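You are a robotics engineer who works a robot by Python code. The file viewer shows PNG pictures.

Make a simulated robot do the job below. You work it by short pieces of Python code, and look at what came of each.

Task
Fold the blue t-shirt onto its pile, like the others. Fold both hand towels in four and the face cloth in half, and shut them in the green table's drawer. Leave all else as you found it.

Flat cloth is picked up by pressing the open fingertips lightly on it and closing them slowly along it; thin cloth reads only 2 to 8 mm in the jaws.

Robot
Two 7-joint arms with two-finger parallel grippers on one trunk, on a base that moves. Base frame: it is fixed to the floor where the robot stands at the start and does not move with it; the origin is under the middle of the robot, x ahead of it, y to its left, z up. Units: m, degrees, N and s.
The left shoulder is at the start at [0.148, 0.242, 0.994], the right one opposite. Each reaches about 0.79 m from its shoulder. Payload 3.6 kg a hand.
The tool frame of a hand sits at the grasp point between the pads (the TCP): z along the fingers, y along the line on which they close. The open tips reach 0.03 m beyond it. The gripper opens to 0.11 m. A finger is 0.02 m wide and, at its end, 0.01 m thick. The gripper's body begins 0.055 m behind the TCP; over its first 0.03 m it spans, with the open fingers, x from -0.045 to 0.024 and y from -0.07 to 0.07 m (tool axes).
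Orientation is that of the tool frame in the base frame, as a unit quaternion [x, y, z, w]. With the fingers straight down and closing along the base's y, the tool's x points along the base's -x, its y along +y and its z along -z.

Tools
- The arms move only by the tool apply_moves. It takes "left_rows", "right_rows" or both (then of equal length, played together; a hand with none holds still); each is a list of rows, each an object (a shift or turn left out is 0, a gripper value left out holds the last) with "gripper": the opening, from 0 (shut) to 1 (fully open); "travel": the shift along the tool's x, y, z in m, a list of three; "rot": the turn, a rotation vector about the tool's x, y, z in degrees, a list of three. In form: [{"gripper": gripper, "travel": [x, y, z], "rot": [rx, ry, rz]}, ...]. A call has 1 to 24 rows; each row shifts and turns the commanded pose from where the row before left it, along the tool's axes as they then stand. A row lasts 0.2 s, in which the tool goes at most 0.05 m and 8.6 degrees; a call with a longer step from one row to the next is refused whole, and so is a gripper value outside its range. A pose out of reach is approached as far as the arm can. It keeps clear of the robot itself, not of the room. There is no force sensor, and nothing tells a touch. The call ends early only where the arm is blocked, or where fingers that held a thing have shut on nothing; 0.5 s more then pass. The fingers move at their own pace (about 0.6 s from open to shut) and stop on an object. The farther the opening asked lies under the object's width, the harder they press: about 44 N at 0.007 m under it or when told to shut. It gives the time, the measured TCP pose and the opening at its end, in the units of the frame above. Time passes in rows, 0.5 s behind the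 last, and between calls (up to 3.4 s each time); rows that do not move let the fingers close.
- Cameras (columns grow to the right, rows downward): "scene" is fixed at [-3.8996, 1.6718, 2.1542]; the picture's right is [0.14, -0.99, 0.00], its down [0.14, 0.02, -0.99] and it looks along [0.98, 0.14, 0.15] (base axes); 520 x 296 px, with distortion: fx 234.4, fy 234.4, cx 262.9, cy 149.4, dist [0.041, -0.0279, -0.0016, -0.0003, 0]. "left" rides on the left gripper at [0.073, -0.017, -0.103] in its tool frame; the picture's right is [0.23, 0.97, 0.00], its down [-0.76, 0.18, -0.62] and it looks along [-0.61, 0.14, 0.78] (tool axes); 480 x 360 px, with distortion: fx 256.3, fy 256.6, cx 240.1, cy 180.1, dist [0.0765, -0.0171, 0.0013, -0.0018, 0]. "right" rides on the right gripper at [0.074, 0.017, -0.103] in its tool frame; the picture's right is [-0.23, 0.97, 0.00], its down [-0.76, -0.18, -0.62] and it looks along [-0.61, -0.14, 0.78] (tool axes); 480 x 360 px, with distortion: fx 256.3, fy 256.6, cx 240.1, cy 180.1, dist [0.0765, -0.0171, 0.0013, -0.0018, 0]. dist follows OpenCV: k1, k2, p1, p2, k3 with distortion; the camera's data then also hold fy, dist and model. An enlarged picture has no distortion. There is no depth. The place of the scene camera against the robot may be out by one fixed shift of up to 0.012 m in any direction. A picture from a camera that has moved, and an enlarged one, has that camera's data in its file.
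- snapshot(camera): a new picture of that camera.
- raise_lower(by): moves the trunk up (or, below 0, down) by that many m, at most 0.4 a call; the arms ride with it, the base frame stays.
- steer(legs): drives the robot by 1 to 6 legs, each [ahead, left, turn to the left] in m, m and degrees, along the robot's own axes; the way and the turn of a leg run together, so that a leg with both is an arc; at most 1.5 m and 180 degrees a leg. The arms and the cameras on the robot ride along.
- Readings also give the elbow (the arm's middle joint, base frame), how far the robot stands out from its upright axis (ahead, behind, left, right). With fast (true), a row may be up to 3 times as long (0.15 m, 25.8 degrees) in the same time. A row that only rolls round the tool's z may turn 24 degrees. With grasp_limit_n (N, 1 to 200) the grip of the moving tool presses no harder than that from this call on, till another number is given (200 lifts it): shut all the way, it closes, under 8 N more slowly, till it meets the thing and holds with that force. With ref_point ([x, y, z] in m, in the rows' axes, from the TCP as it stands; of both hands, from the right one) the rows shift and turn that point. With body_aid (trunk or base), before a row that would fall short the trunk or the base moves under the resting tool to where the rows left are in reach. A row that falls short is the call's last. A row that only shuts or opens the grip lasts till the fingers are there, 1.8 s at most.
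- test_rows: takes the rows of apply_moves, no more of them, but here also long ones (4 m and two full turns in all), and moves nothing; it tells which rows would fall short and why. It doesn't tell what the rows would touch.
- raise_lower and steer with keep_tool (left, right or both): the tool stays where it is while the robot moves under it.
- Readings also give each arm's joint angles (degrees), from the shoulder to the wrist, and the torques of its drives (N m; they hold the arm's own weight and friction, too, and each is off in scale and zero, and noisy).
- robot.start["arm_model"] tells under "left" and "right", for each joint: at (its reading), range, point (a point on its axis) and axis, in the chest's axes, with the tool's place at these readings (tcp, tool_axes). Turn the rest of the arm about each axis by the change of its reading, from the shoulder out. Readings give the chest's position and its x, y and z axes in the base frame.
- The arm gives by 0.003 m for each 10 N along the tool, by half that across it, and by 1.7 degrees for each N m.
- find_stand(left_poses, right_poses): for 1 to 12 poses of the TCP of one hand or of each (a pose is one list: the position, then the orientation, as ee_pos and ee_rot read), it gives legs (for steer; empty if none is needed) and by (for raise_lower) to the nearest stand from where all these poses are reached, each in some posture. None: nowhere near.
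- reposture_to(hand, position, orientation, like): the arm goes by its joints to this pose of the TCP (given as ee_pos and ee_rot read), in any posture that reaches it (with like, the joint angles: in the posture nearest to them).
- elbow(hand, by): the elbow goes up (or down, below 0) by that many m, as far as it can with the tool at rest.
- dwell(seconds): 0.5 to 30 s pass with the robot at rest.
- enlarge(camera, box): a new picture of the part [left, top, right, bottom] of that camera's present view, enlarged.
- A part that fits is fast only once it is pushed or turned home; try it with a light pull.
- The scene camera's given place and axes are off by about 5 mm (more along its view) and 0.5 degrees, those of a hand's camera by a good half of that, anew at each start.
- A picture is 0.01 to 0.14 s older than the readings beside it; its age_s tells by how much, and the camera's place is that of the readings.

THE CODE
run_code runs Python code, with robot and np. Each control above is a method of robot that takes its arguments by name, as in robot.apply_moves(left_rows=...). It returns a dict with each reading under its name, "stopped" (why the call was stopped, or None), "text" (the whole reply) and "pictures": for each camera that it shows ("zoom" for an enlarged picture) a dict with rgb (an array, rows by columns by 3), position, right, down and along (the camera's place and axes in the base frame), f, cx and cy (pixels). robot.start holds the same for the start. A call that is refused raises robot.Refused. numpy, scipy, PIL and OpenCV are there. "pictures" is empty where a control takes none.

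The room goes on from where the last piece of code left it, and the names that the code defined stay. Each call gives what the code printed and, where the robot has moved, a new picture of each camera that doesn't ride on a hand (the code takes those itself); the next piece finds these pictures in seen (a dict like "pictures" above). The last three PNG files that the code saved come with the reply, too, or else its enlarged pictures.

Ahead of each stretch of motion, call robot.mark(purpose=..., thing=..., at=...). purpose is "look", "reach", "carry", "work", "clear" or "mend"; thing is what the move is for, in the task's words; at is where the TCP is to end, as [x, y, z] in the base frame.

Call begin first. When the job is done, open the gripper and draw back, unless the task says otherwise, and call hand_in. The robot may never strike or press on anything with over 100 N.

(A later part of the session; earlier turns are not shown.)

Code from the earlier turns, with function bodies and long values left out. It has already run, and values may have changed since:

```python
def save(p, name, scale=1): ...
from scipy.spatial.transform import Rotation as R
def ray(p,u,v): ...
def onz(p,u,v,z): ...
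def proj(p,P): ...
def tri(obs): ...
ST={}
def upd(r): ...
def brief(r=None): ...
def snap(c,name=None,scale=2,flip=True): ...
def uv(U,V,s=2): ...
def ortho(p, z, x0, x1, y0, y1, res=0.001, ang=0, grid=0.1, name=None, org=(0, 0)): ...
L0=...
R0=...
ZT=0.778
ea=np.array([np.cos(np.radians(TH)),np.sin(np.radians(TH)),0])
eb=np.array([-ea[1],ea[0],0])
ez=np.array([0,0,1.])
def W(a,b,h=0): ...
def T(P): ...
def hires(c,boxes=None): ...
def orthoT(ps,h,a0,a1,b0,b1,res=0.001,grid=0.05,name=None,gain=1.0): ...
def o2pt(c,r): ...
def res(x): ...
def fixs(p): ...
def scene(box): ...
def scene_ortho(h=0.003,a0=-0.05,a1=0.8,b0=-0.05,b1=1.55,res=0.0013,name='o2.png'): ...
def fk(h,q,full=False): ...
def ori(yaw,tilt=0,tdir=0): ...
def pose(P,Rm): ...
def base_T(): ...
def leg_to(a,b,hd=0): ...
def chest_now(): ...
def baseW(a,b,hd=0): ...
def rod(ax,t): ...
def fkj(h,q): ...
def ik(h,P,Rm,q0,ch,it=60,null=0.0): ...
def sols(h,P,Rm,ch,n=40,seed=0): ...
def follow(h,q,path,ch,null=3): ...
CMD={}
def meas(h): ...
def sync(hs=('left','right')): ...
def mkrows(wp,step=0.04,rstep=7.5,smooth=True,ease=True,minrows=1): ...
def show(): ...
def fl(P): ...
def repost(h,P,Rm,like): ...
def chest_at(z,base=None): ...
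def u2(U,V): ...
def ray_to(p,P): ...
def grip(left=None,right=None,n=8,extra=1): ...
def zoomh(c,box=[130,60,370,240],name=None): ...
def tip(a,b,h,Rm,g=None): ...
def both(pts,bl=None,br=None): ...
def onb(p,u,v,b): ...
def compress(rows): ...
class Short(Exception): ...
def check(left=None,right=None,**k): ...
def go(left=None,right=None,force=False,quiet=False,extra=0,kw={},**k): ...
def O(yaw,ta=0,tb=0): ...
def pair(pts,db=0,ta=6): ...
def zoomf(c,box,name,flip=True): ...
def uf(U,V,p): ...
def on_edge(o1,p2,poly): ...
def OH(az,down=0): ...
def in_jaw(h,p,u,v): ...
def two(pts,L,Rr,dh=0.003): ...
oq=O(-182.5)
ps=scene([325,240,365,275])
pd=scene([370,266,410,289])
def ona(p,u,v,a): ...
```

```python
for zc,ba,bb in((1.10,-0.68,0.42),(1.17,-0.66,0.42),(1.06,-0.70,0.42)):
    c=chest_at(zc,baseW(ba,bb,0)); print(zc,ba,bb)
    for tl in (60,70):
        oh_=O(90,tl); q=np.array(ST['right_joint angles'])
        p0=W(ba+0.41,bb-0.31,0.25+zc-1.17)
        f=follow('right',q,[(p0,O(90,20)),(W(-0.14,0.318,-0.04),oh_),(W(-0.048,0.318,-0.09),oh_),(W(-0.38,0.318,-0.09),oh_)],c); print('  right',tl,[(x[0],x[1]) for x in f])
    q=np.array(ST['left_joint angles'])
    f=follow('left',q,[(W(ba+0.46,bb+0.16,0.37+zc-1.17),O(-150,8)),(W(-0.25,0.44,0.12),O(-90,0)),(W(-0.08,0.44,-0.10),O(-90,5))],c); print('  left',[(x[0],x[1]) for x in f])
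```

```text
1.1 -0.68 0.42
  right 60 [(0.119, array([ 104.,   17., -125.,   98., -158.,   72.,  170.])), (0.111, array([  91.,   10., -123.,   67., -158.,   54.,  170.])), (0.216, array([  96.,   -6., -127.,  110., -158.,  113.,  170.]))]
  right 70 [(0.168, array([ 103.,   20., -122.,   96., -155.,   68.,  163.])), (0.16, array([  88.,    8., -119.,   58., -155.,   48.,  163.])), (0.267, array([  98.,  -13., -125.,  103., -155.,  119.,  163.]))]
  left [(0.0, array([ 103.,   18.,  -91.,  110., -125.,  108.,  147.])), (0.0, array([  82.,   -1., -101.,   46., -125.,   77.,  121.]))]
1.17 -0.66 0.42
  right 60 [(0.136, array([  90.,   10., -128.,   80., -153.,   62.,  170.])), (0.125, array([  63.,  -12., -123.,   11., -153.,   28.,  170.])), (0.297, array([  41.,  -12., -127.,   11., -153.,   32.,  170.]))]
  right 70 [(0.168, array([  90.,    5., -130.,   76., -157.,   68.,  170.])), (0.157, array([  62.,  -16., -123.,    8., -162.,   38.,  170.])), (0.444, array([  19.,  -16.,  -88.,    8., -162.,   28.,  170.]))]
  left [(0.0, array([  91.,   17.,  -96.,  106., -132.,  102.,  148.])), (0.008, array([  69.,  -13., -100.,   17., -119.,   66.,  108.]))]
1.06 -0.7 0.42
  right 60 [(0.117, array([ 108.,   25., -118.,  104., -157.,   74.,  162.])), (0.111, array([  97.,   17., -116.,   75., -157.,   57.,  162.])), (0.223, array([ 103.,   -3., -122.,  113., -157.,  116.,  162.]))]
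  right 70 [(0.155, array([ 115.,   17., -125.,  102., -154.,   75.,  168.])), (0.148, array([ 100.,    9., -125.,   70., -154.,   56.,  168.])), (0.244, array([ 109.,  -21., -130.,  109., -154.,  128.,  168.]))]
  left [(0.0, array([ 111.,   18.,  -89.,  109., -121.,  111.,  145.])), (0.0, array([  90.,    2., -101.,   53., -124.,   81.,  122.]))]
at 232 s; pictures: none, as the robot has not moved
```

```python
c=chest_at(1.10,baseW(-0.68,0.42,0)); q0=np.array(ST['right_joint angles'])
for yw in (90,-90):
  for tl in (65,):
    oh_=O(yw,tl); path=[(W(-0.14,0.318,-0.05),oh_),(W(-0.048,0.318,-0.09),oh_),(W(-0.38,0.318,-0.09),oh_)]
    for q,el in sols('right',*path[0],c,n=40):
        f=follow('right',q,path,c)
        if max(x[0] for x in f)<0.002: print(yw,q.round(0),T(el).round(2),'->',f[-1][1],f[-1][2],'dq',np.abs(q-q0).max().round(0))
```

```text
90 [  4. -18. -11. 104. -19. -38. -69.] [-0.6   0.28  0.02] -> [-35.   0. -28. 119. -77. -30. -10.] [-0.79  0.19  0.09] dq 190.0
90 [ 19.  14. -41. 104. -19. -64. -16.] [-0.53  0.12  0.01] -> [-15.  23. -54. 119. -55. -68.  10.] [-0.7   0.08  0.05] dq 160.0
90 [  4. -14. -14. 104. 138.  40.  97.] [-0.6   0.26  0.02] -> [-35.   0. -28. 119.  88.  30. 154.] [-0.79  0.19  0.09] dq 266.0
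90 [ 26.  20. -52. 104. 126.  71. 137.] [-0.49  0.09  0.03] -> [-23.  17. -44. 119.  87.  56. 153.] [-0.74  0.11  0.06] dq 254.0
90 [ 35.  26. -64. 104.  -9. -78.   9.] [-0.46  0.07  0.05] -> [  3.  31. -74. 119. -40. -90.  24.] [-0.62  0.04  0.04] dq 175.0
90 [ 60.  30. -95. 104.   6. -92.  37.] [-0.37  0.05  0.12] -> [  20.   33.  -93.  119.  -24. -110.   40.] [-0.54  0.03  0.04] dq 188.0
-90 [  41.   28.  -71.  104.   -6.  -82. -164.] [-0.43  0.06  0.07] -> [  29.   32. -102.  119.  -15. -119. -131.] [-0.51  0.04  0.05] dq 285.0
-90 [ 10.   1. -27. 104. -23. -52. 144.] [-0.57  0.19  0.  ] -> [-41. -15. -18. 119. -89. -10. 163.] [-0.8   0.27  0.12] dq 148.0
-90 [  3. -18. -11. 104. -19. -38. 110.] [-0.6   0.28  0.02] -> [-41. -15. -18. 119. -89. -10. 163.] [-0.8   0.27  0.12] dq 134.0
-90 [ 36.  26. -65. 104. 126.  79. -35.] [-0.45  0.07  0.05] -> [ -0.  30. -70. 119.  86.  87. -29.] [-0.63  0.04  0.04] dq 255.0
-90 [ 12.   4. -30. 104. 128.  55. -61.] [-0.56  0.17  0.  ] -> [-22.  17. -45. 119.  87.  57. -27.] [-0.74  0.1   0.06] dq 257.0
at 232 s; pictures: none, as the robot has not moved
```

```python
robot.mark(purpose='carry',thing='orange hand towel',at=fl(W(-0.22,0.58,0.30)))
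r=upd(robot.steer(legs=[leg_to(-0.68,0.42,0)])); print(r['stopped']); sync()
r=upd(robot.raise_lower(by=-0.07)); print(r['stopped']); sync(); show()
robot.mark(purpose='reach',thing="green table's drawer",at=fl(W(-0.048,0.318,-0.09)))
oD=O(90,67)
repost('right',W(-0.26,0.27,0.0),oD,[55,32,-85,118,0,-95,28]); show()
pr=snap('right',flip=False); pl=snap('left',flip=False)
```

```text
None
None
 left: T=[-0.2146  0.5867  0.3013] cmd-meas=[0. 0. 0.] mm, rot err 0.0 w=0.0082 q=[124.9, 41.3, -83.3, 113.1, -117.8, 124.2, 60.1] tq=[17.48, -1.61, 6.65, -4.24]
 right: T=[-0.2604  0.1163  0.1785] cmd-meas=[0. 0. 0.] mm, rot err 0.0 w=0.0538 q=[80.1, 78.3, -55.8, 141.1, -137.8, 111.3, 114.0] tq=[5.49, 4.13, 8.95, -0.2]
 t 239.5 base [-0.6759  0.4224  0.4   ] chest 1.1033
None 
 left: T=[-0.2136  0.5867  0.2997] cmd-meas=[-1.043  -0.0455  1.6   ] mm, rot err 0.1 w=0.0082 q=[125.5, 41.2, -83.4, 113.0, -117.5, 124.3, 60.1] tq=[17.42, -1.08, 7.04, -3.81]
 right: T=[-0.26    0.2701 -0.0006] cmd-meas=[-0.0209 -0.1285  0.6   ] mm, rot err 0.3 w=0.0538 q=[36.7, 44.4, -83.8, 133.4, -6.3, -104.8, 30.3] tq=[5.09, 2.26, 5.25, 5.56]
 t 244.1 base [-0.6759  0.4224  0.4   ] chest 1.1005
pic 51 right [ 0.1309 -0.0657  0.8022]
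pic 52 left [0.2032 0.4099 1.1872]
at 244 s; pictures: scene, right.png, left.png
```

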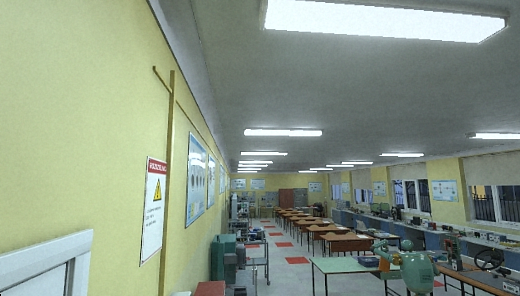

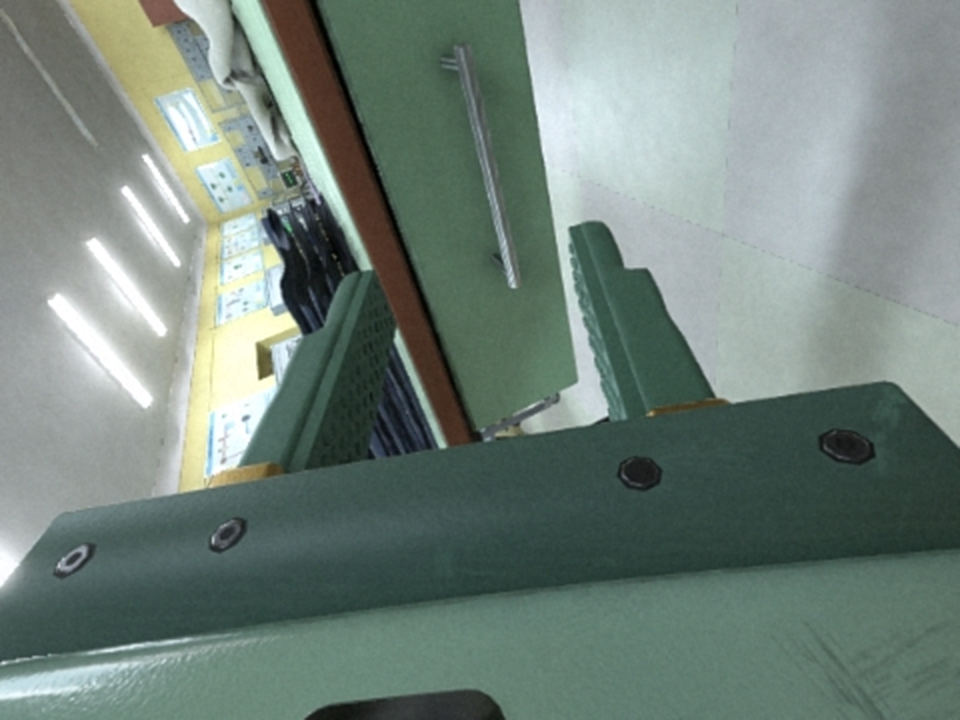

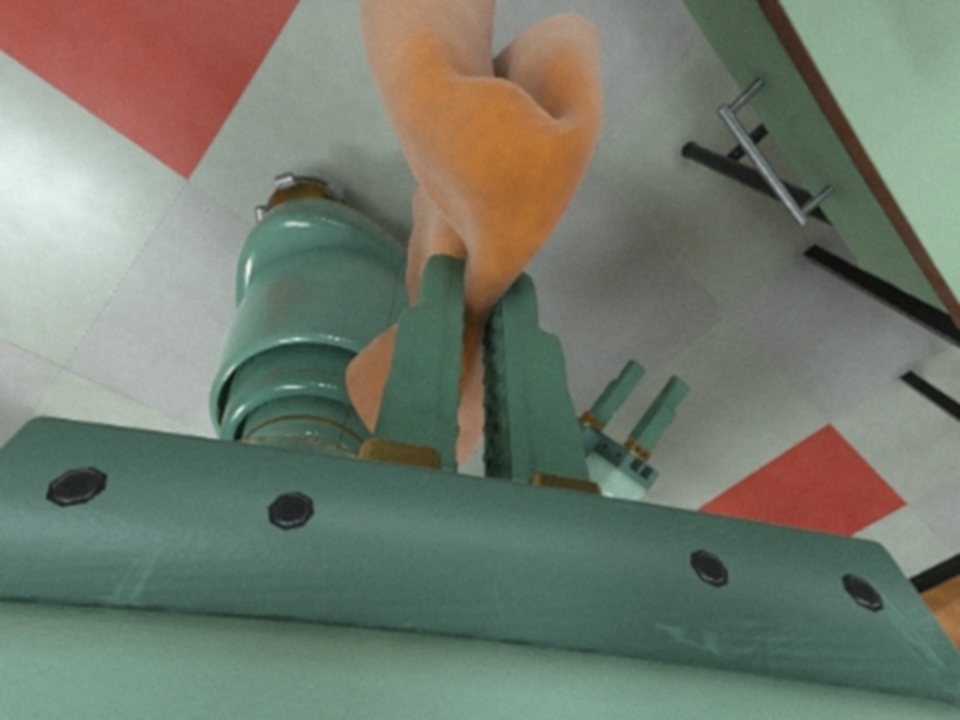

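```python
X1,e1=tri([(pr,*u2(461,46)),(pl,*u2(802,222))]); X2,e2=tri([(pr,*u2(515,287)),(pl,*u2(722,107))])
print(T(X1),e1,T(X2),e2)
HB=(X1+X2)/2; print(T(HB))
fz=oD.apply([0,0,1])
go(right=[(HB-fz*0.11,oD,0.38),(HB-fz*0.05,oD,0.38)],step=0.035)
zr=zoomh('right',[100,40,400,265])
```

```text
[-0.0394  0.2382 -0.0913] [0.00031370160752477875, 0.0003137016075248292] [-0.0381  0.3973 -0.0929] [0.0007965370142958581, 0.000796537014295812]
[-0.0388  0.3178 -0.0921]
 left: T=[-0.2137  0.5867  0.2998] cmd-meas=[-0.9461 -0.0701  1.5   ] mm, rot err 0.1 w=0.0082 q=[125.5, 41.2, -83.4, 113.0, -117.5, 124.3, 60.1] tq=[16.75, -0.97, 7.26, -3.91]
 right: T=[-0.0849  0.3178 -0.0726] cmd-meas=[ 0.1337 -0.092   0.0672] mm, rot err 0.2 w=0.0408 q=[54.4, 26.2, -84.9, 91.1, -4.5, -77.5, 28.9] tq=[11.44, 0.82, 7.81, 4.38]
 t 246.2 base [-0.6759  0.4224  0.4   ] chest 1.1003
at 246 s; pictures: scene, right.png
```

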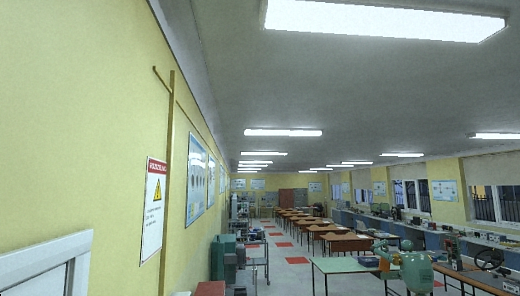

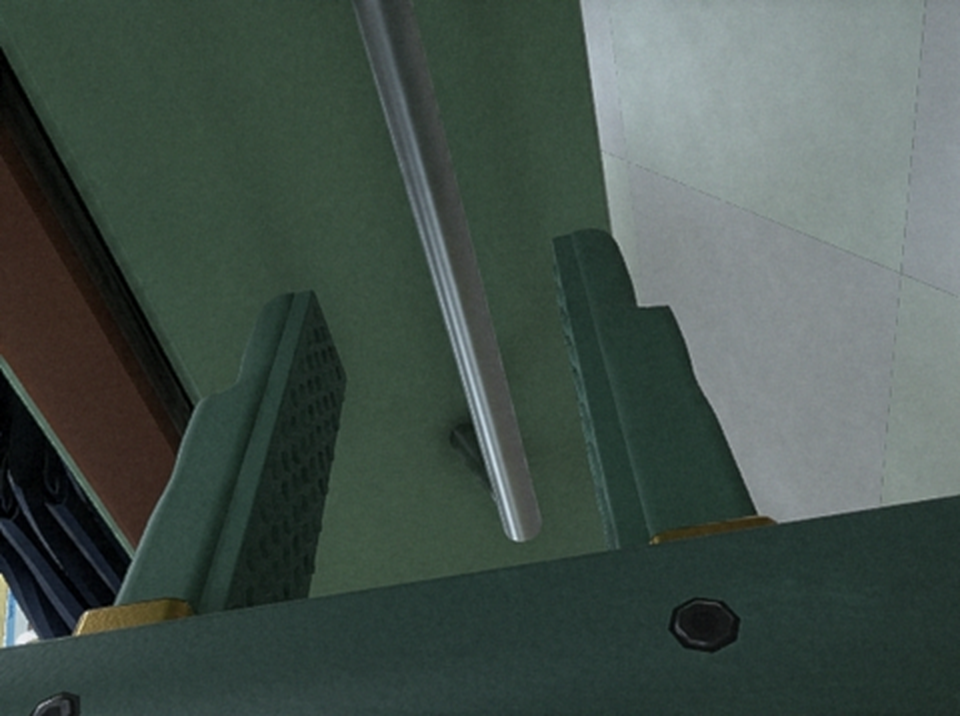

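```python
G0=HB-fz*0.013
go(right=[(G0,oD,0.33)],step=0.018)
go(right=[(None,None,0)],kw=dict(grasp_limit_n=22),extra=1)
robot.mark(purpose='work',thing="green table's drawer",at=fl(G0-ea*0.33))
go(right=[(G0-ea*0.04,)],step=0.015)
zr=zoomh('right',[100,40,400,265]); pl=snap('left',flip=False)
```

```text
left: T=[-0.2136  0.5868  0.2997] cmd-meas=[-1.0676 -0.1425  1.6   ] mm, rot err 0.1 w=0.0082 q=[125.5, 41.2, -83.4, 113.0, -117.5, 124.3, 60.1] tq=[16.97, -1.38, 7.05, -4.08]
 right: T=[-0.0506  0.318  -0.0877] cmd-meas=[-0.1028 -0.2851  0.7102] mm, rot err 0.2 w=0.0368 q=[56.8, 22.5, -85.4, 80.6, -6.5, -69.8, 28.9] tq=[11.53, 0.56, 7.5, 4.27]
 t 247.4 base [-0.6759  0.4224  0.4   ] chest 1.1003
 left: T=[-0.2133  0.5867  0.2996] cmd-meas=[-1.3584 -0.0689  1.7   ] mm, rot err 0.1 w=0.0082 q=[125.5, 41.2, -83.4, 113.0, -117.5, 124.4, 60.0] tq=[17.65, -1.48, 7.14, -4.03]
 right: T=[-0.0508  0.3176 -0.0882] cmd-meas=[0.0199 0.1997 1.2102] mm, rot err 0.6 w=0.0098 q=[56.8, 22.6, -85.5, 80.7, -6.4, -69.9, 28.4] tq=[15.17, -0.3, 9.1, 4.72]
 t 249.2 base [-0.6759  0.4224  0.4   ] chest 1.1002
 left: T=[-0.2132  0.5868  0.2996] cmd-meas=[-1.4799 -0.1413  1.7   ] mm, rot err 0.1 w=0.0082 q=[125.5, 41.3, -83.4, 113.0, -117.5, 124.4, 60.0] tq=[17.18, -1.64, 7.07, -3.71]
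 right: T=[-0.089   0.3172 -0.088 ] cmd-meas=[-1.7312  0.5269  1.0102] mm, rot err 0.5 w=0.0098 q=[53.2, 25.6, -85.6, 88.9, -6.8, -76.5, 29.9] tq=[10.38, 0.07, 7.26, 5.99]
 t 250.4 base [-0.6759  0.4224  0.4   ] chest 1.1
pic 53 left [0.2037 0.4102 1.187 ]
at 250 s; pictures: scene, right.png, left.png
```

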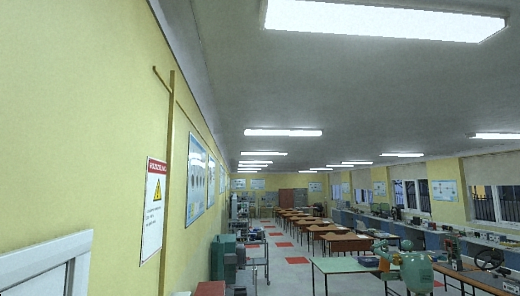

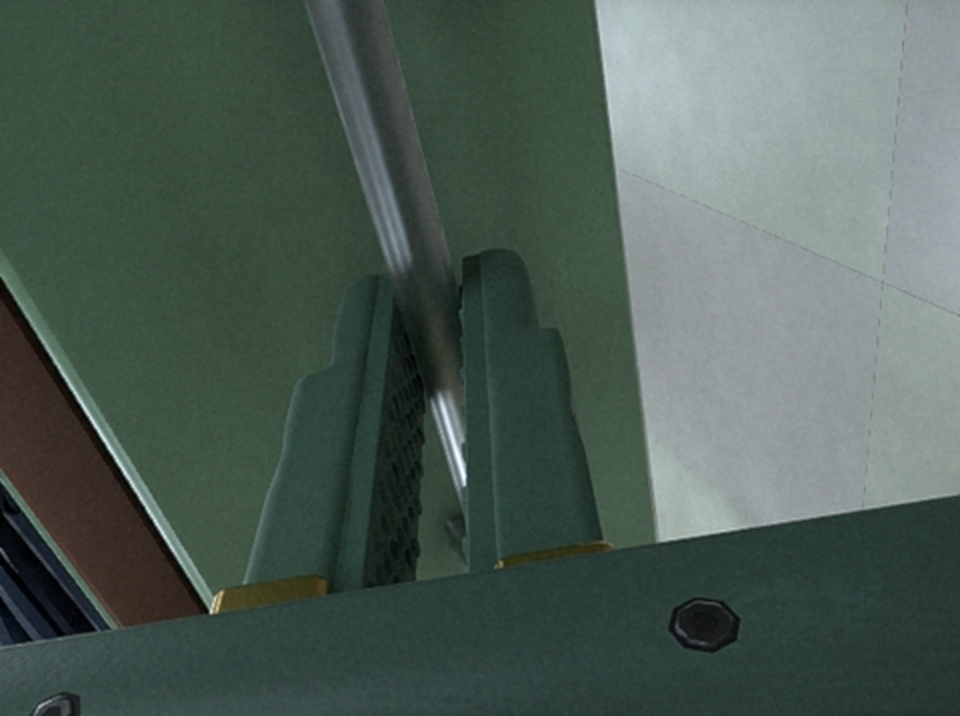

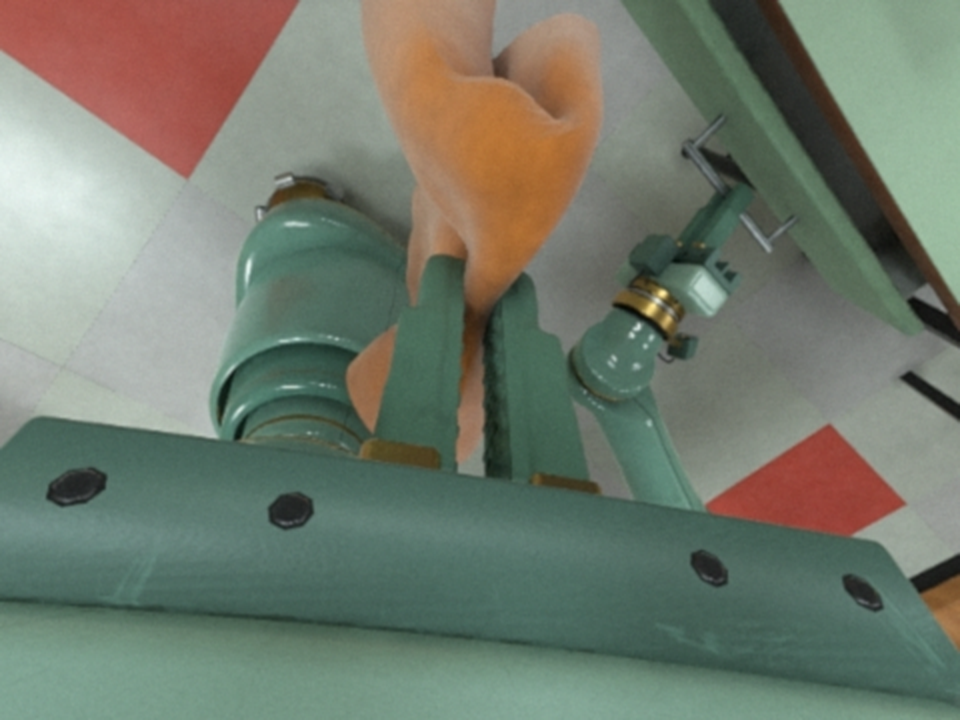

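```python
for d in (0.34,0.30,0.27,0.24,0.21):
    t=check(right=[(G0-ea*d,)]); print(d,t[:200])
    if 'every row' in t: break
d=min(d,0.27)
go(right=[(G0-ea*d,)],step=0.025)
pl=snap('left',flip=False); zr=zoomh('right',[100,40,400,265])
ps=scene([360,258,420,292]); save(ps,'z.png',2)
```

```text
0.34 every row is in reach
 left: T=[-0.2134  0.5863  0.2996] cmd-meas=[-1.2357  0.4158  1.7   ] mm, rot err 0.2 w=0.0082 q=[125.5, 41.3, -83.4, 113.0, -117.5, 124.3, 60.1] tq=[17.63, -1.6, 7.14, -3.84]
 right: T=[-0.319   0.3153 -0.0863] cmd-meas=[-1.7282  2.4647 -0.6898] mm, rot err 0.5 w=0.0098 q=[26.9, 33.3, -90.5, 116.8, -20.9, -105.6, 38.8] tq=[2.49, -1.81, 2.3, 7.77]
 t 253.0 base [-0.6759  0.4224  0.4   ] chest 1.1003
pic 54 left [0.2037 0.4095 1.1871]
at 253 s; pictures: scene, left.png, right.png, z.png
```

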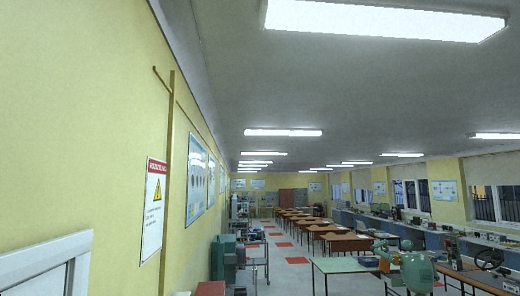

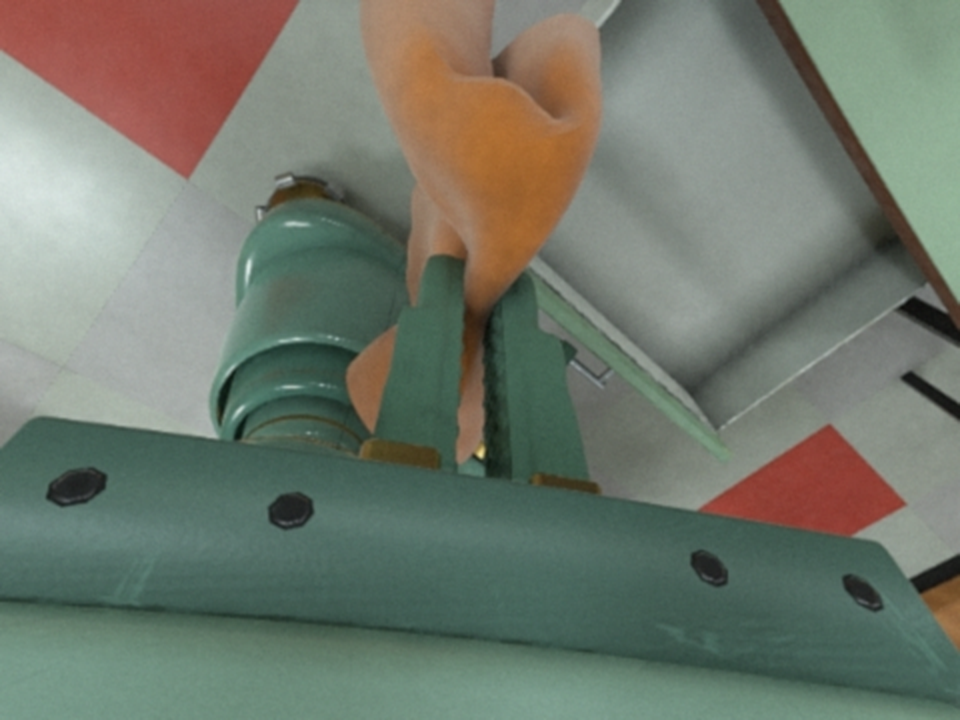

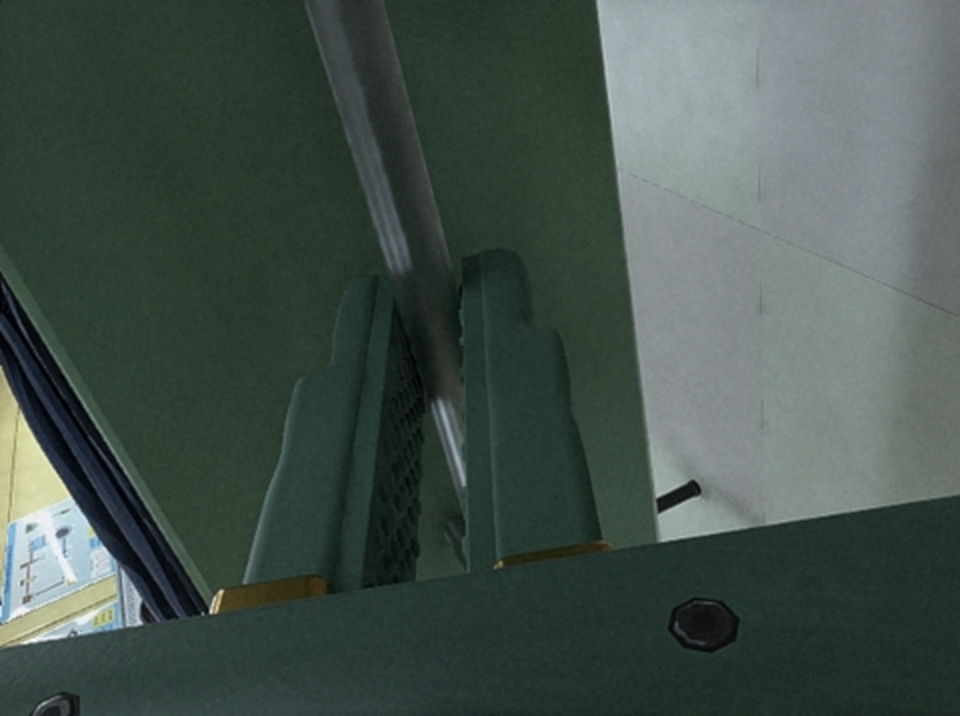

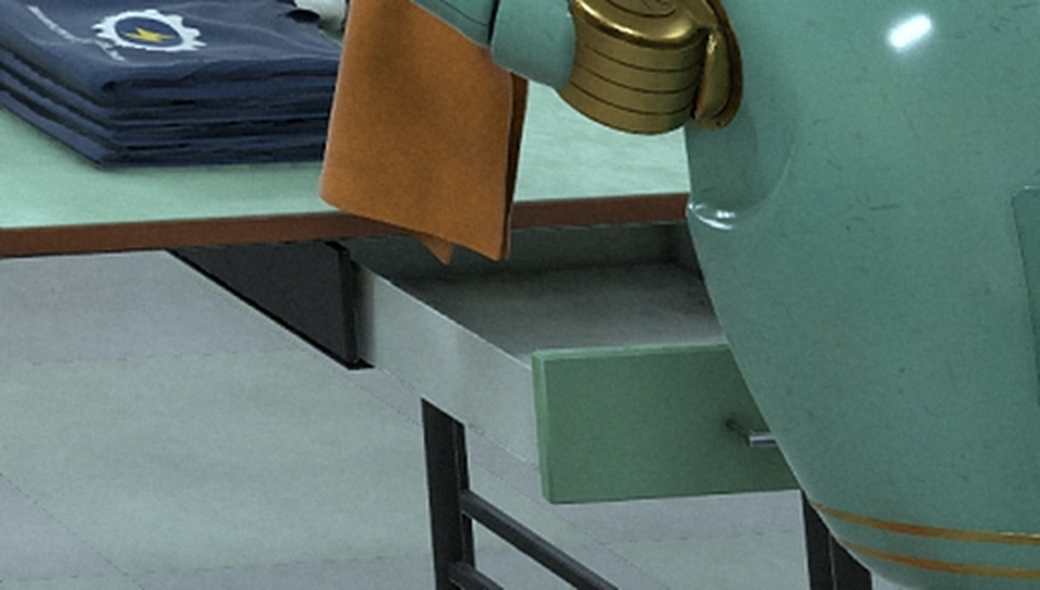

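```python
zl=zoomh('left',[250,0,480,240],'left.png')
ps2=scene([372,268,407,288]); save(ps2,'z.png',2)
for px in[(927,284),(718,428)]: print('right wall top',[T(onz(pl,*u2(*px),ZT+h)) for h in(-0.045,-0.055)])
for px in[(897,237),(690,392)]: print('right floor edge',[T(onz(pl,*u2(*px),ZT+h)) for h in(-0.135,-0.145)])
print('left wall top',[T(onz(pl,*u2(612,10),ZT+h)) for h in(-0.045,-0.055)])
for px in[(362,268),(532,366)]: print('scene left wall top',onb(ps,*u2(*px),0.545))
for px in[(375,366),(538,472)]: print('scene left wall bottom',onb(ps,*u2(*px),0.545))
print('back right floor',onb(ps,*u2(667,262),0.097), onb(ps,*u2(700,280),0.097))
```

```text
right wall top [array([ 0.002 ,  0.1133, -0.045 ]), array([ 0.0058,  0.1017, -0.055 ])]
right wall top [array([-0.2454,  0.1156, -0.045 ]), array([-0.2469,  0.1041, -0.055 ])]
right floor edge [array([ 0.037 ,  0.1001, -0.135 ]), array([ 0.0409,  0.0903, -0.145 ])]
right floor edge [array([-0.2482,  0.0999, -0.135 ]), array([-0.2495,  0.09  , -0.145 ])]
left wall top [array([-0.0723,  0.5387, -0.045 ]), array([-0.07  ,  0.5365, -0.055 ])]
scene left wall top [ 0.016   0.545  -0.0576]
scene left wall top [-0.2334  0.545  -0.0526]
scene left wall bottom [ 0.0072  0.545  -0.1403]
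scene left wall bottom [-0.2293  0.545  -0.1408]
back right floor [ 0.2225  0.097  -0.1444] [ 0.1743  0.097  -0.1445]
at 253 s; pictures: left.png, z.png
```

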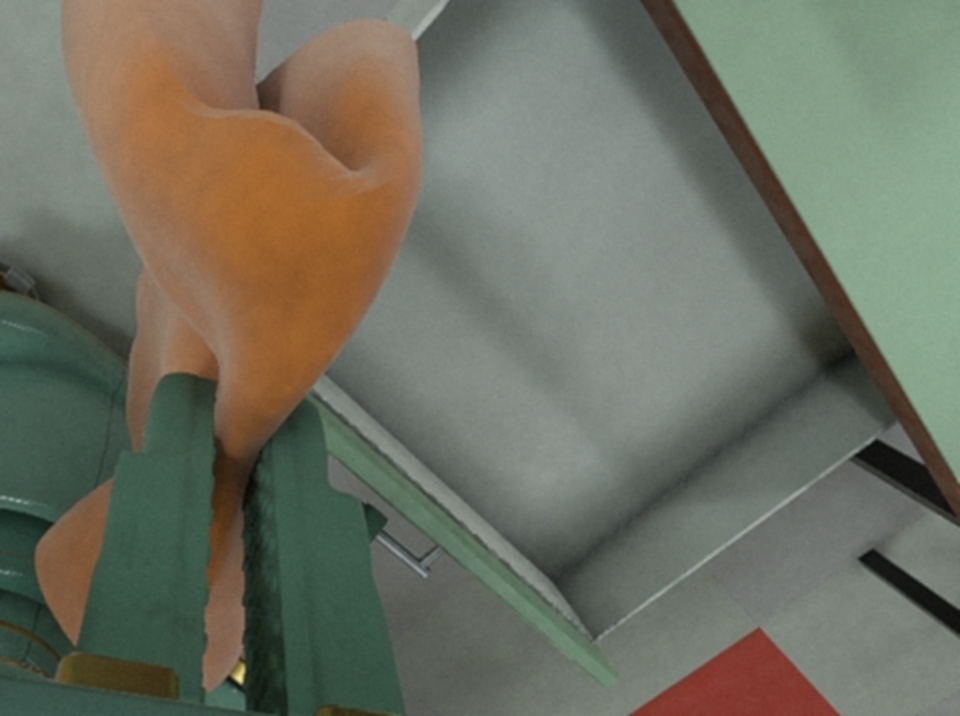

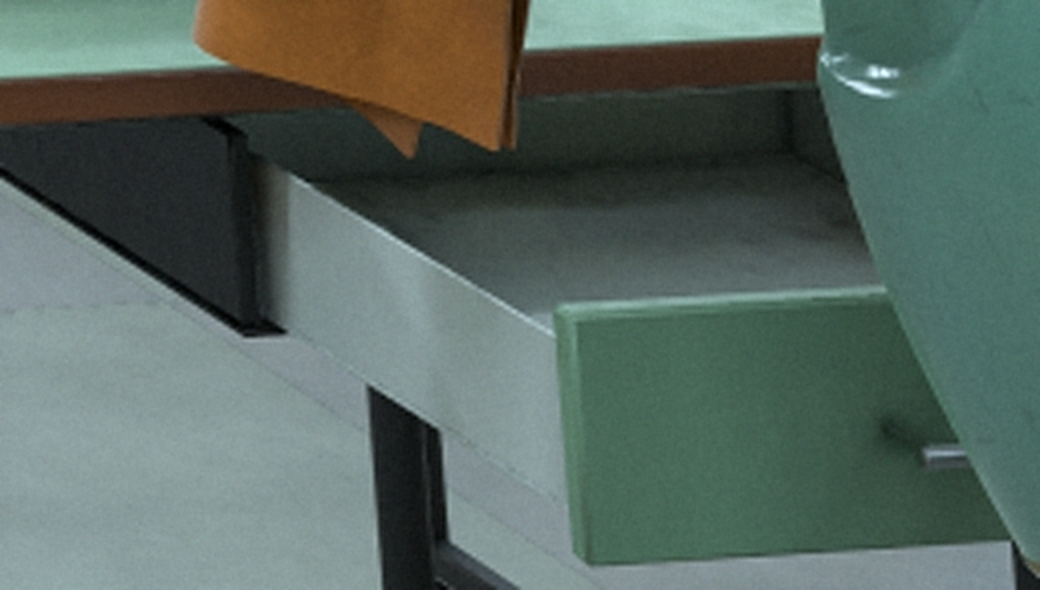

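```python
for d in (0.38,0.36,0.34): print(d,check(right=[(G0-ea*d+eb*-0.002,)])[:160])
go(right=[(G0-ea*0.335-eb*0.003+ez*0.001,)],step=0.012)
pl=snap('left',flip=False); zr=zoomh('right',[100,40,400,265])
```

```text
0.38 right hand would fall short: row 4 (row 4: the arm would meet the robot's body; short by 0.009 m and 0.0 degrees; the last pose is in reach with the trunk moved
0.36 every row is in reach
0.34 every row is in reach
 left: T=[-0.2133  0.587   0.2996] cmd-meas=[-1.3105 -0.2873  1.7   ] mm, rot err 0.1 w=0.0082 q=[125.6, 41.2, -83.4, 113.0, -117.5, 124.4, 60.0] tq=[17.57, -1.44, 6.79, -3.83]
 right: T=[-0.3834  0.3148 -0.0855] cmd-meas=[-2.3332 -0.016  -0.4898] mm, rot err 0.4 w=0.0098 q=[19.2, 33.7, -94.2, 118.9, -27.2, -111.9, 42.4] tq=[0.74, 0.61, 2.36, 7.3]
 t 254.9 base [-0.6759  0.4225  0.4   ] chest 1.0998
pic 55 left [0.2034 0.4103 1.187 ]
at 255 s; pictures: scene, left.png, right.png
```

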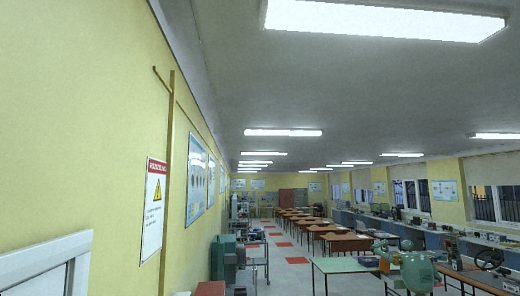

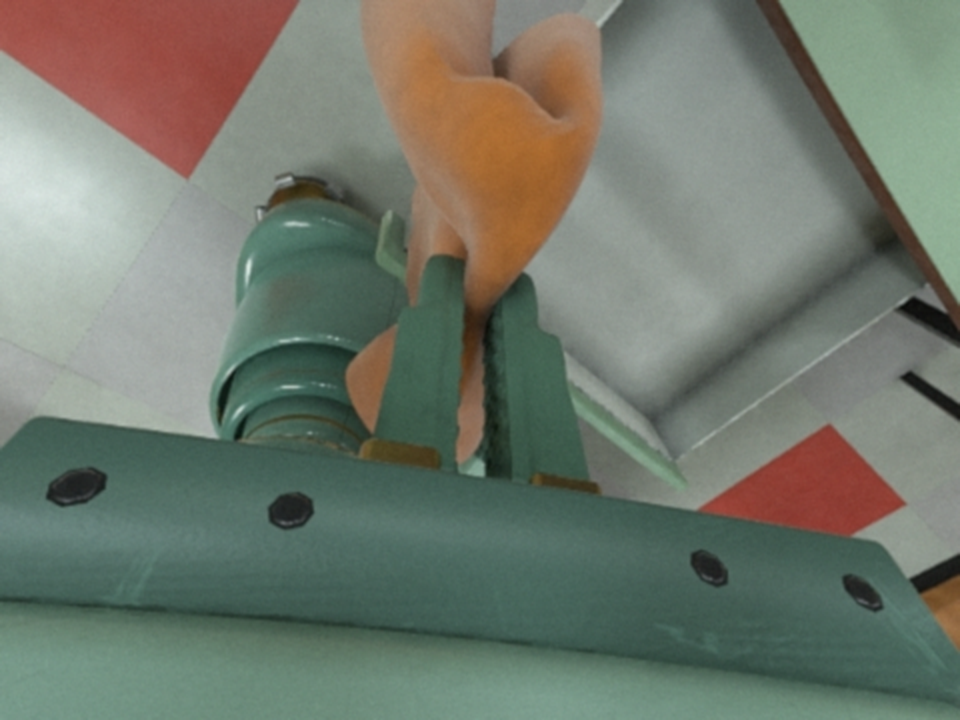

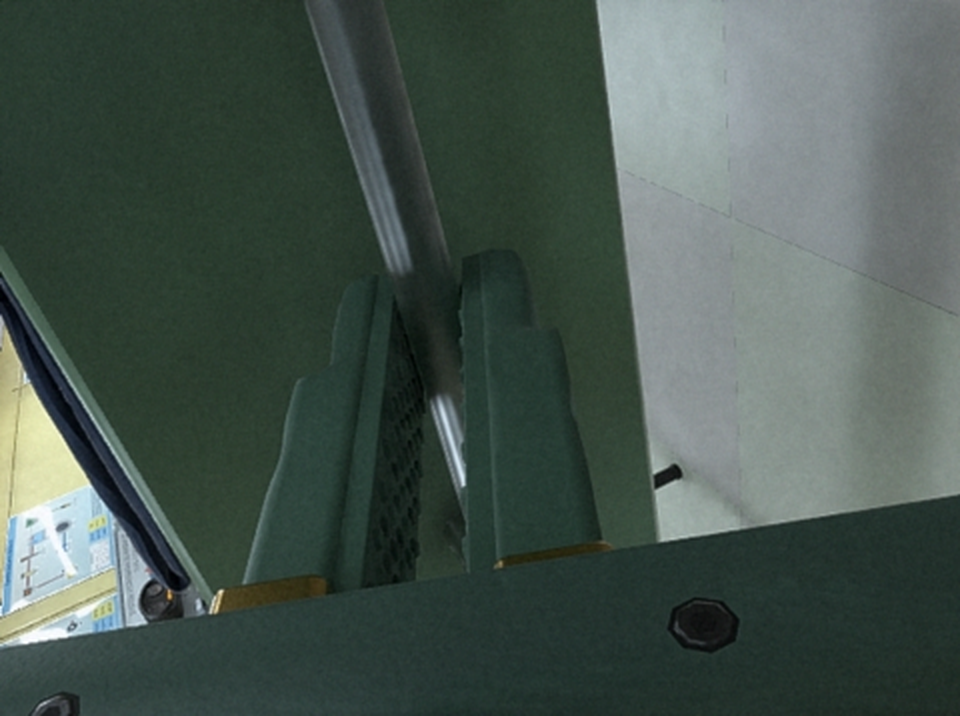

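```python
robot.mark(purpose='clear',thing="green table's drawer",at=fl(W(-0.42,0.02,0.08)))
go(right=[(None,None,0.33)],kw=dict(grasp_limit_n=200),quiet=True)
P=CMD['right'][0]
robot.mark(purpose='carry',thing='orange hand towel',at=fl(W(-0.222,0.37,-0.09)))
aT=-0.222
for b0,tb in((0.135,-22),(0.15,-25),(0.17,-25)):
    wp=dict(right=[(P-fz*0.028,oD,0.36),(P-fz*0.04+ez*0.04-eb*0.05,oD),(W(-0.42,0.10,0.05),O(110,62)),(W(-0.41,0.02,0.08),O(125,58))],
        left=[tip(-0.212,0.575,0.27,O(-152,8)),tip(-0.215,0.48,0.26,O(-160,6,-5)),tip(aT,0.27,0.24,O(-175,2,-16)),tip(aT,b0,0.22,O(-180,0,tb))])
    t=check(**wp); print(b0,t[:300])
```

```text
0.135 left hand would fall short: row 12, 13 (row 12: joint 2 at its end (1 is at the shoulder); short by 0.007 m and 0.0 degrees; no clear posture reaches the last pose from here; it does with the base 0.0 m ahead and -0.1 to the left; it does with the tool turned by [-8.0, -12.0, 4.0] degrees about the 
0.15 right hand would fall short: row 1, 2, 3, 4, 5 (row 1: the arm would meet the robot's body; short by 0.012 m and 0.0 degrees; the last pose is in reach with the trunk moved by 0.05 m; with body_aid the robot looks for a place from which the rows are in reach)
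0.17 right hand would fall short: row 1, 2, 3, 4, 5 (row 1: the arm would meet the robot's body; short by 0.014 m and 0.0 degrees; the last pose is in reach with the trunk moved by 0.05 m; with body_aid the robot looks for a place from which the rows are in reach)
at 256 s; pictures: scene
```

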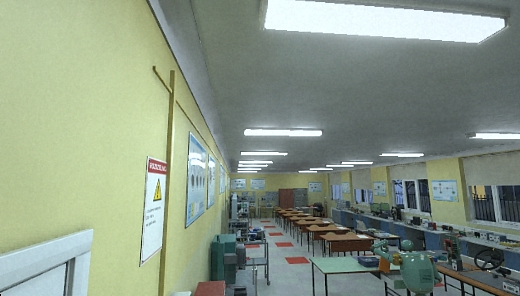

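```python
def Rz(d): return R.from_rotvec(ez*np.radians(d))
rw=[(P-fz*0.016-eb*0.025,Rz(8)*oD,0.36),(P-fz*0.036-eb*0.055+ez*0.012,Rz(15)*oD),(W(-0.42,0.15,0.03),Rz(20)*oD),(W(-0.40,0.02,0.08),Rz(20)*O(90,60))]
print(check(right=rw))
lw=[tip(-0.212,0.575,0.27,O(-152,8)),tip(-0.215,0.48,0.26,O(-160,6,-5)),tip(aT,0.27,0.24,O(-175,2,-16)),tip(aT,0.155,0.21,O(-180,0,-27))]
lay=[tip(aT,0.15,0.135,O(-180,0,-27)),tip(aT,0.18,0.06,O(-180,0,-24)),tip(aT,0.25,-0.02,O(-180,0,-22)),tip(aT,0.32,-0.08,O(-180,0,-25)),tip(aT,0.365,-0.108,O(-180,0,-30))]
print(check(right=rw,left=lw)); print(check(left=lw+lay))
```

```text
right hand would fall short: row 6, 7, 8, 9 (row 6: joint 4 at its end (1 is at the shoulder); short by 0.011 m and 0.0 degrees; another posture of the arm reaches the last pose; with body_aid the robot looks for a place from which the rows are in reach)
right hand would fall short: row 9, 10, 11 (row 9: joint 4 at its end (1 is at the shoulder); short by 0.011 m and 0.0 degrees; another posture of the arm reaches the last pose; with body_aid the robot looks for a place from which the rows are in reach)
every row is in reach
at 257 s; pictures: scene
```

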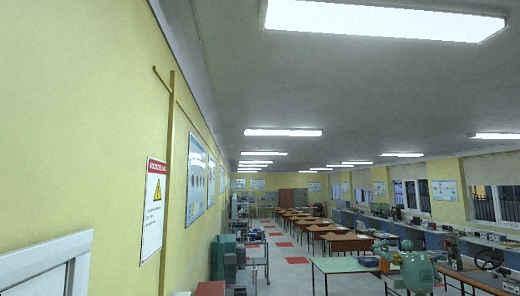

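```python
rw=[(P-fz*0.016-eb*0.025,Rz(8)*oD,0.36),(P-fz*0.036-eb*0.055+ez*0.005,Rz(15)*oD),(W(-0.41,0.10,-0.04),Rz(20)*oD),(W(-0.33,0.0,0.04),Rz(30)*O(90,62))]
go(right=rw,left=lw,step=0.035)
pr=snap('right',flip=False); pl=snap('left',flip=False)
```

```text
left: T=[-0.2205  0.1683  0.2343] cmd-meas=[-1.4575  0.2753  2.4302] mm, rot err 0.5 w=0.008 q=[107.4, -20.8, -76.0, 61.2, -116.1, 90.9, 55.2] tq=[20.06, 0.29, 7.01, 0.76]
 right: T=[-0.3297 -0.0004  0.0392] cmd-meas=[-0.3187  0.4402  0.8   ] mm, rot err 0.1 w=0.0397 q=[42.5, 109.7, -92.2, 123.1, -108.8, -37.4, 101.5] tq=[1.49, 10.41, 5.33, 1.58]
 t 260.2 base [-0.6759  0.4224  0.4   ] chest 1.0998
pic 56 right [ 0.1899 -0.3704  0.85  ]
pic 57 left [0.3291 0.0205 1.0965]
at 261 s; pictures: scene, right.png, left.png
```

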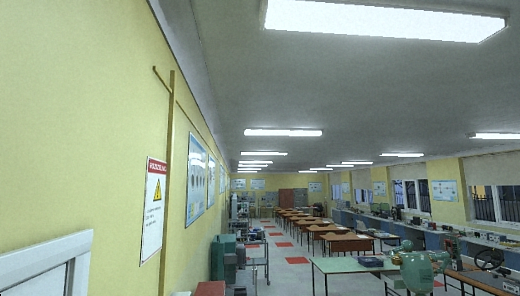

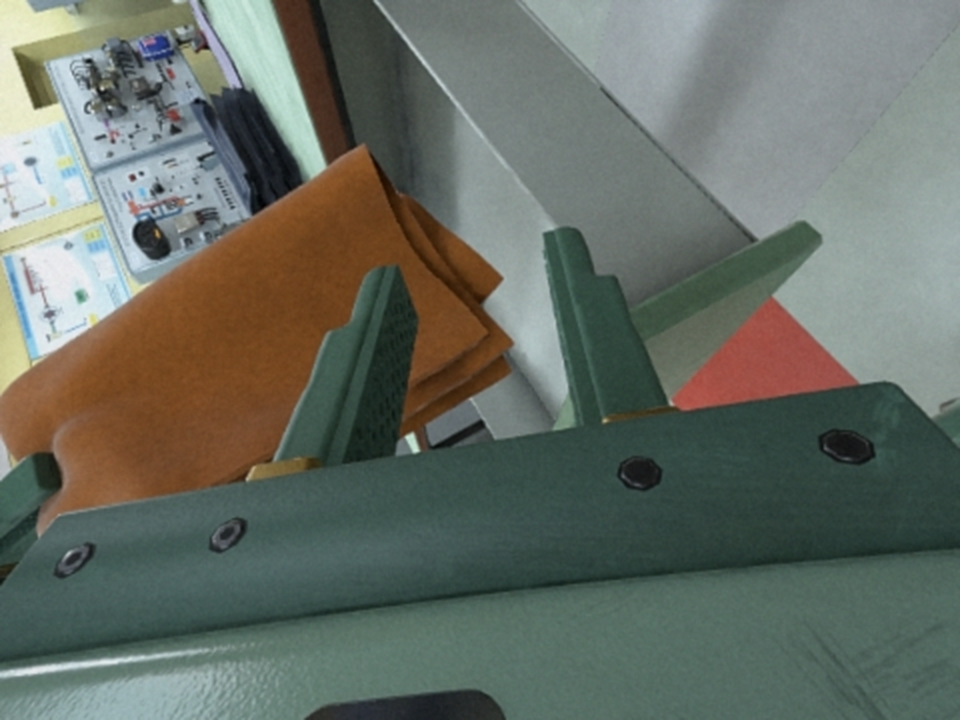

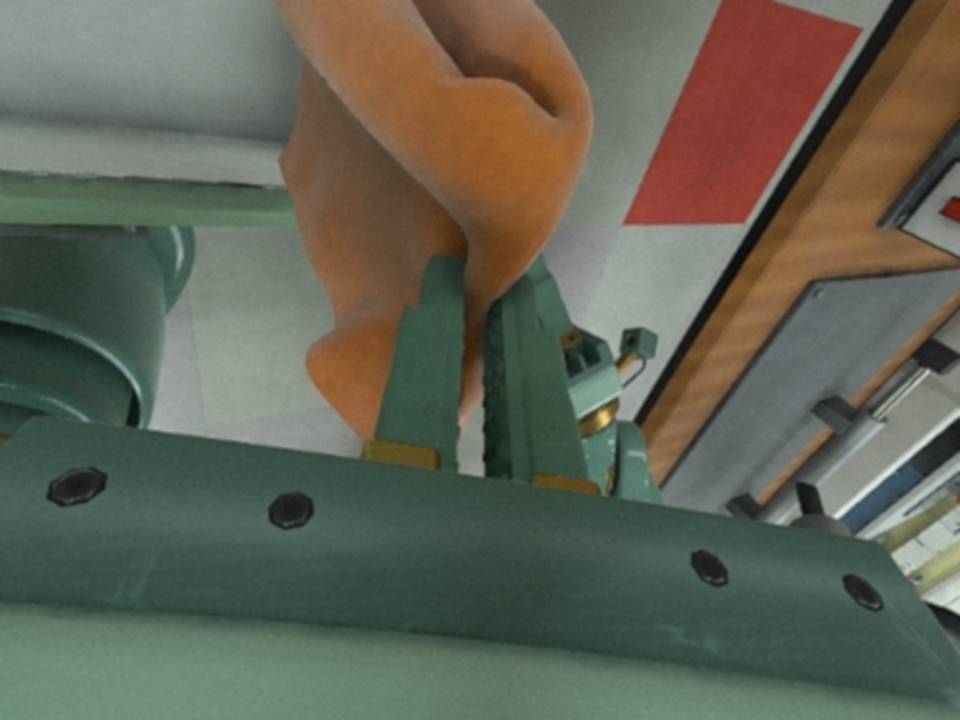

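```python
for px in[(513,343),(503,279),(489,334),(510,368),(364,144),(405,195)]:
    X,e=tri([(pl,*u2(280,160)),(pr,*u2(*px))]); print(px,T(X),round(e[0],4),'at b=.12/.16',onb(pr,*u2(*px),0.12),onb(pr,*u2(*px),0.16))
ps=scene([372,255,412,285]); save(ps,'z.png',2)
```

```text
(513, 343) [-0.2748  0.1636 -0.0236] 0.0044 at b=.12/.16 [-0.2873  0.12   -0.0101] [-0.2716  0.16   -0.0241]
(503, 279) [-0.2599  0.1524 -0.0295] 0.0236 at b=.12/.16 [-0.2514  0.12   -0.0262] [-0.2296  0.16   -0.043 ]
(489, 334) [-0.2666  0.1639 -0.0126] 0.0086 at b=.12/.16 [-0.2767  0.12   -0.002 ] [-0.2592  0.16   -0.0147]
(510, 368) [-0.2793  0.1674 -0.0172] 0.0029 at b=.12/.16 [-0.2985  0.12   -0.0013] [-0.2848  0.16   -0.0138]
(364, 144) [-0.2168  0.1254  0.018 ] 0.066 at b=.12/.16 [-0.1263  0.12   -0.0032] [-0.0831  0.16   -0.0161]
(405, 195) [-0.2269  0.1372  0.007 ] 0.0521 at b=.12/.16 [-0.1735  0.12   -0.0067] [-0.1384  0.16   -0.0201]
at 263 s; pictures: z.png
```

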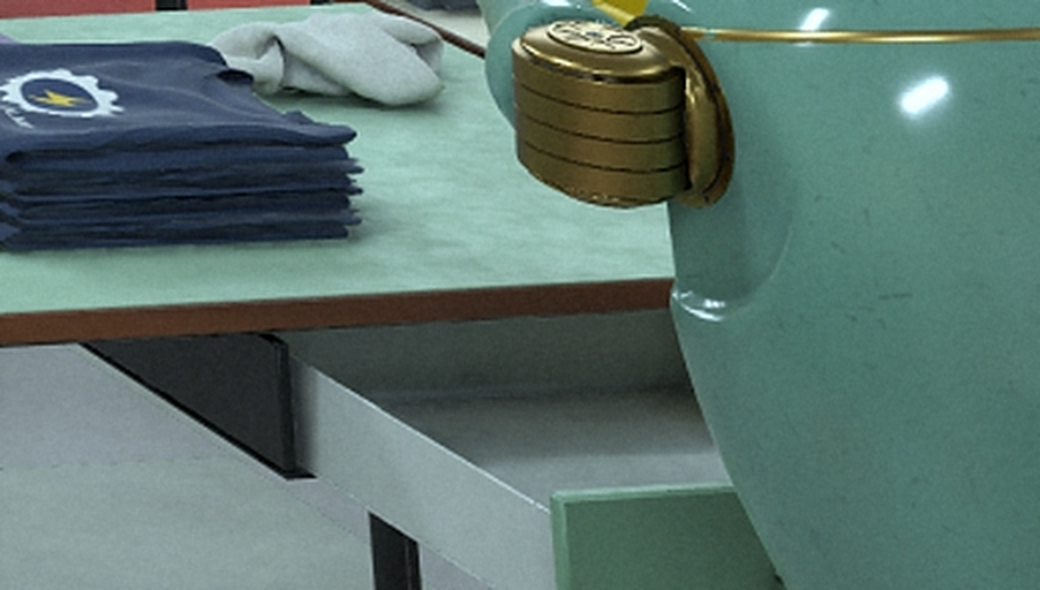

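```python
lay=[tip(aT,0.17,0.135,O(-180,0,-27)),tip(aT,0.205,0.06,O(-180,0,-24)),tip(aT,0.275,-0.02,O(-180,0,-22)),tip(aT,0.345,-0.075,O(-180,0,-25)),tip(aT,0.385,-0.10,O(-180,0,-30))]
go(left=lay,step=0.025)
pr=snap('right',flip=False); pl=snap('left',flip=False)
```

```text
left: T=[-0.2212  0.4004 -0.076 ] cmd-meas=[-0.7626 -0.4054  1.9808] mm, rot err 0.4 w=0.0078 q=[70.6, 22.5, -90.4, 94.1, -127.8, 60.1, 54.1] tq=[18.33, -1.55, 6.94, 4.36]
 right: T=[-0.3298 -0.0001  0.0392] cmd-meas=[-0.1984  0.1003  0.8   ] mm, rot err 0.1 w=0.0397 q=[42.5, 109.4, -92.4, 122.9, -108.7, -37.5, 101.2] tq=[1.48, 10.83, 5.3, 1.23]
 t 267.2 base [-0.6759  0.4224  0.4   ] chest 1.1009
pic 58 right [ 0.1897 -0.3701  0.8499]
pic 59 left [0.2706 0.2495 0.7826]
at 267 s; pictures: scene, right.png, left.png
```

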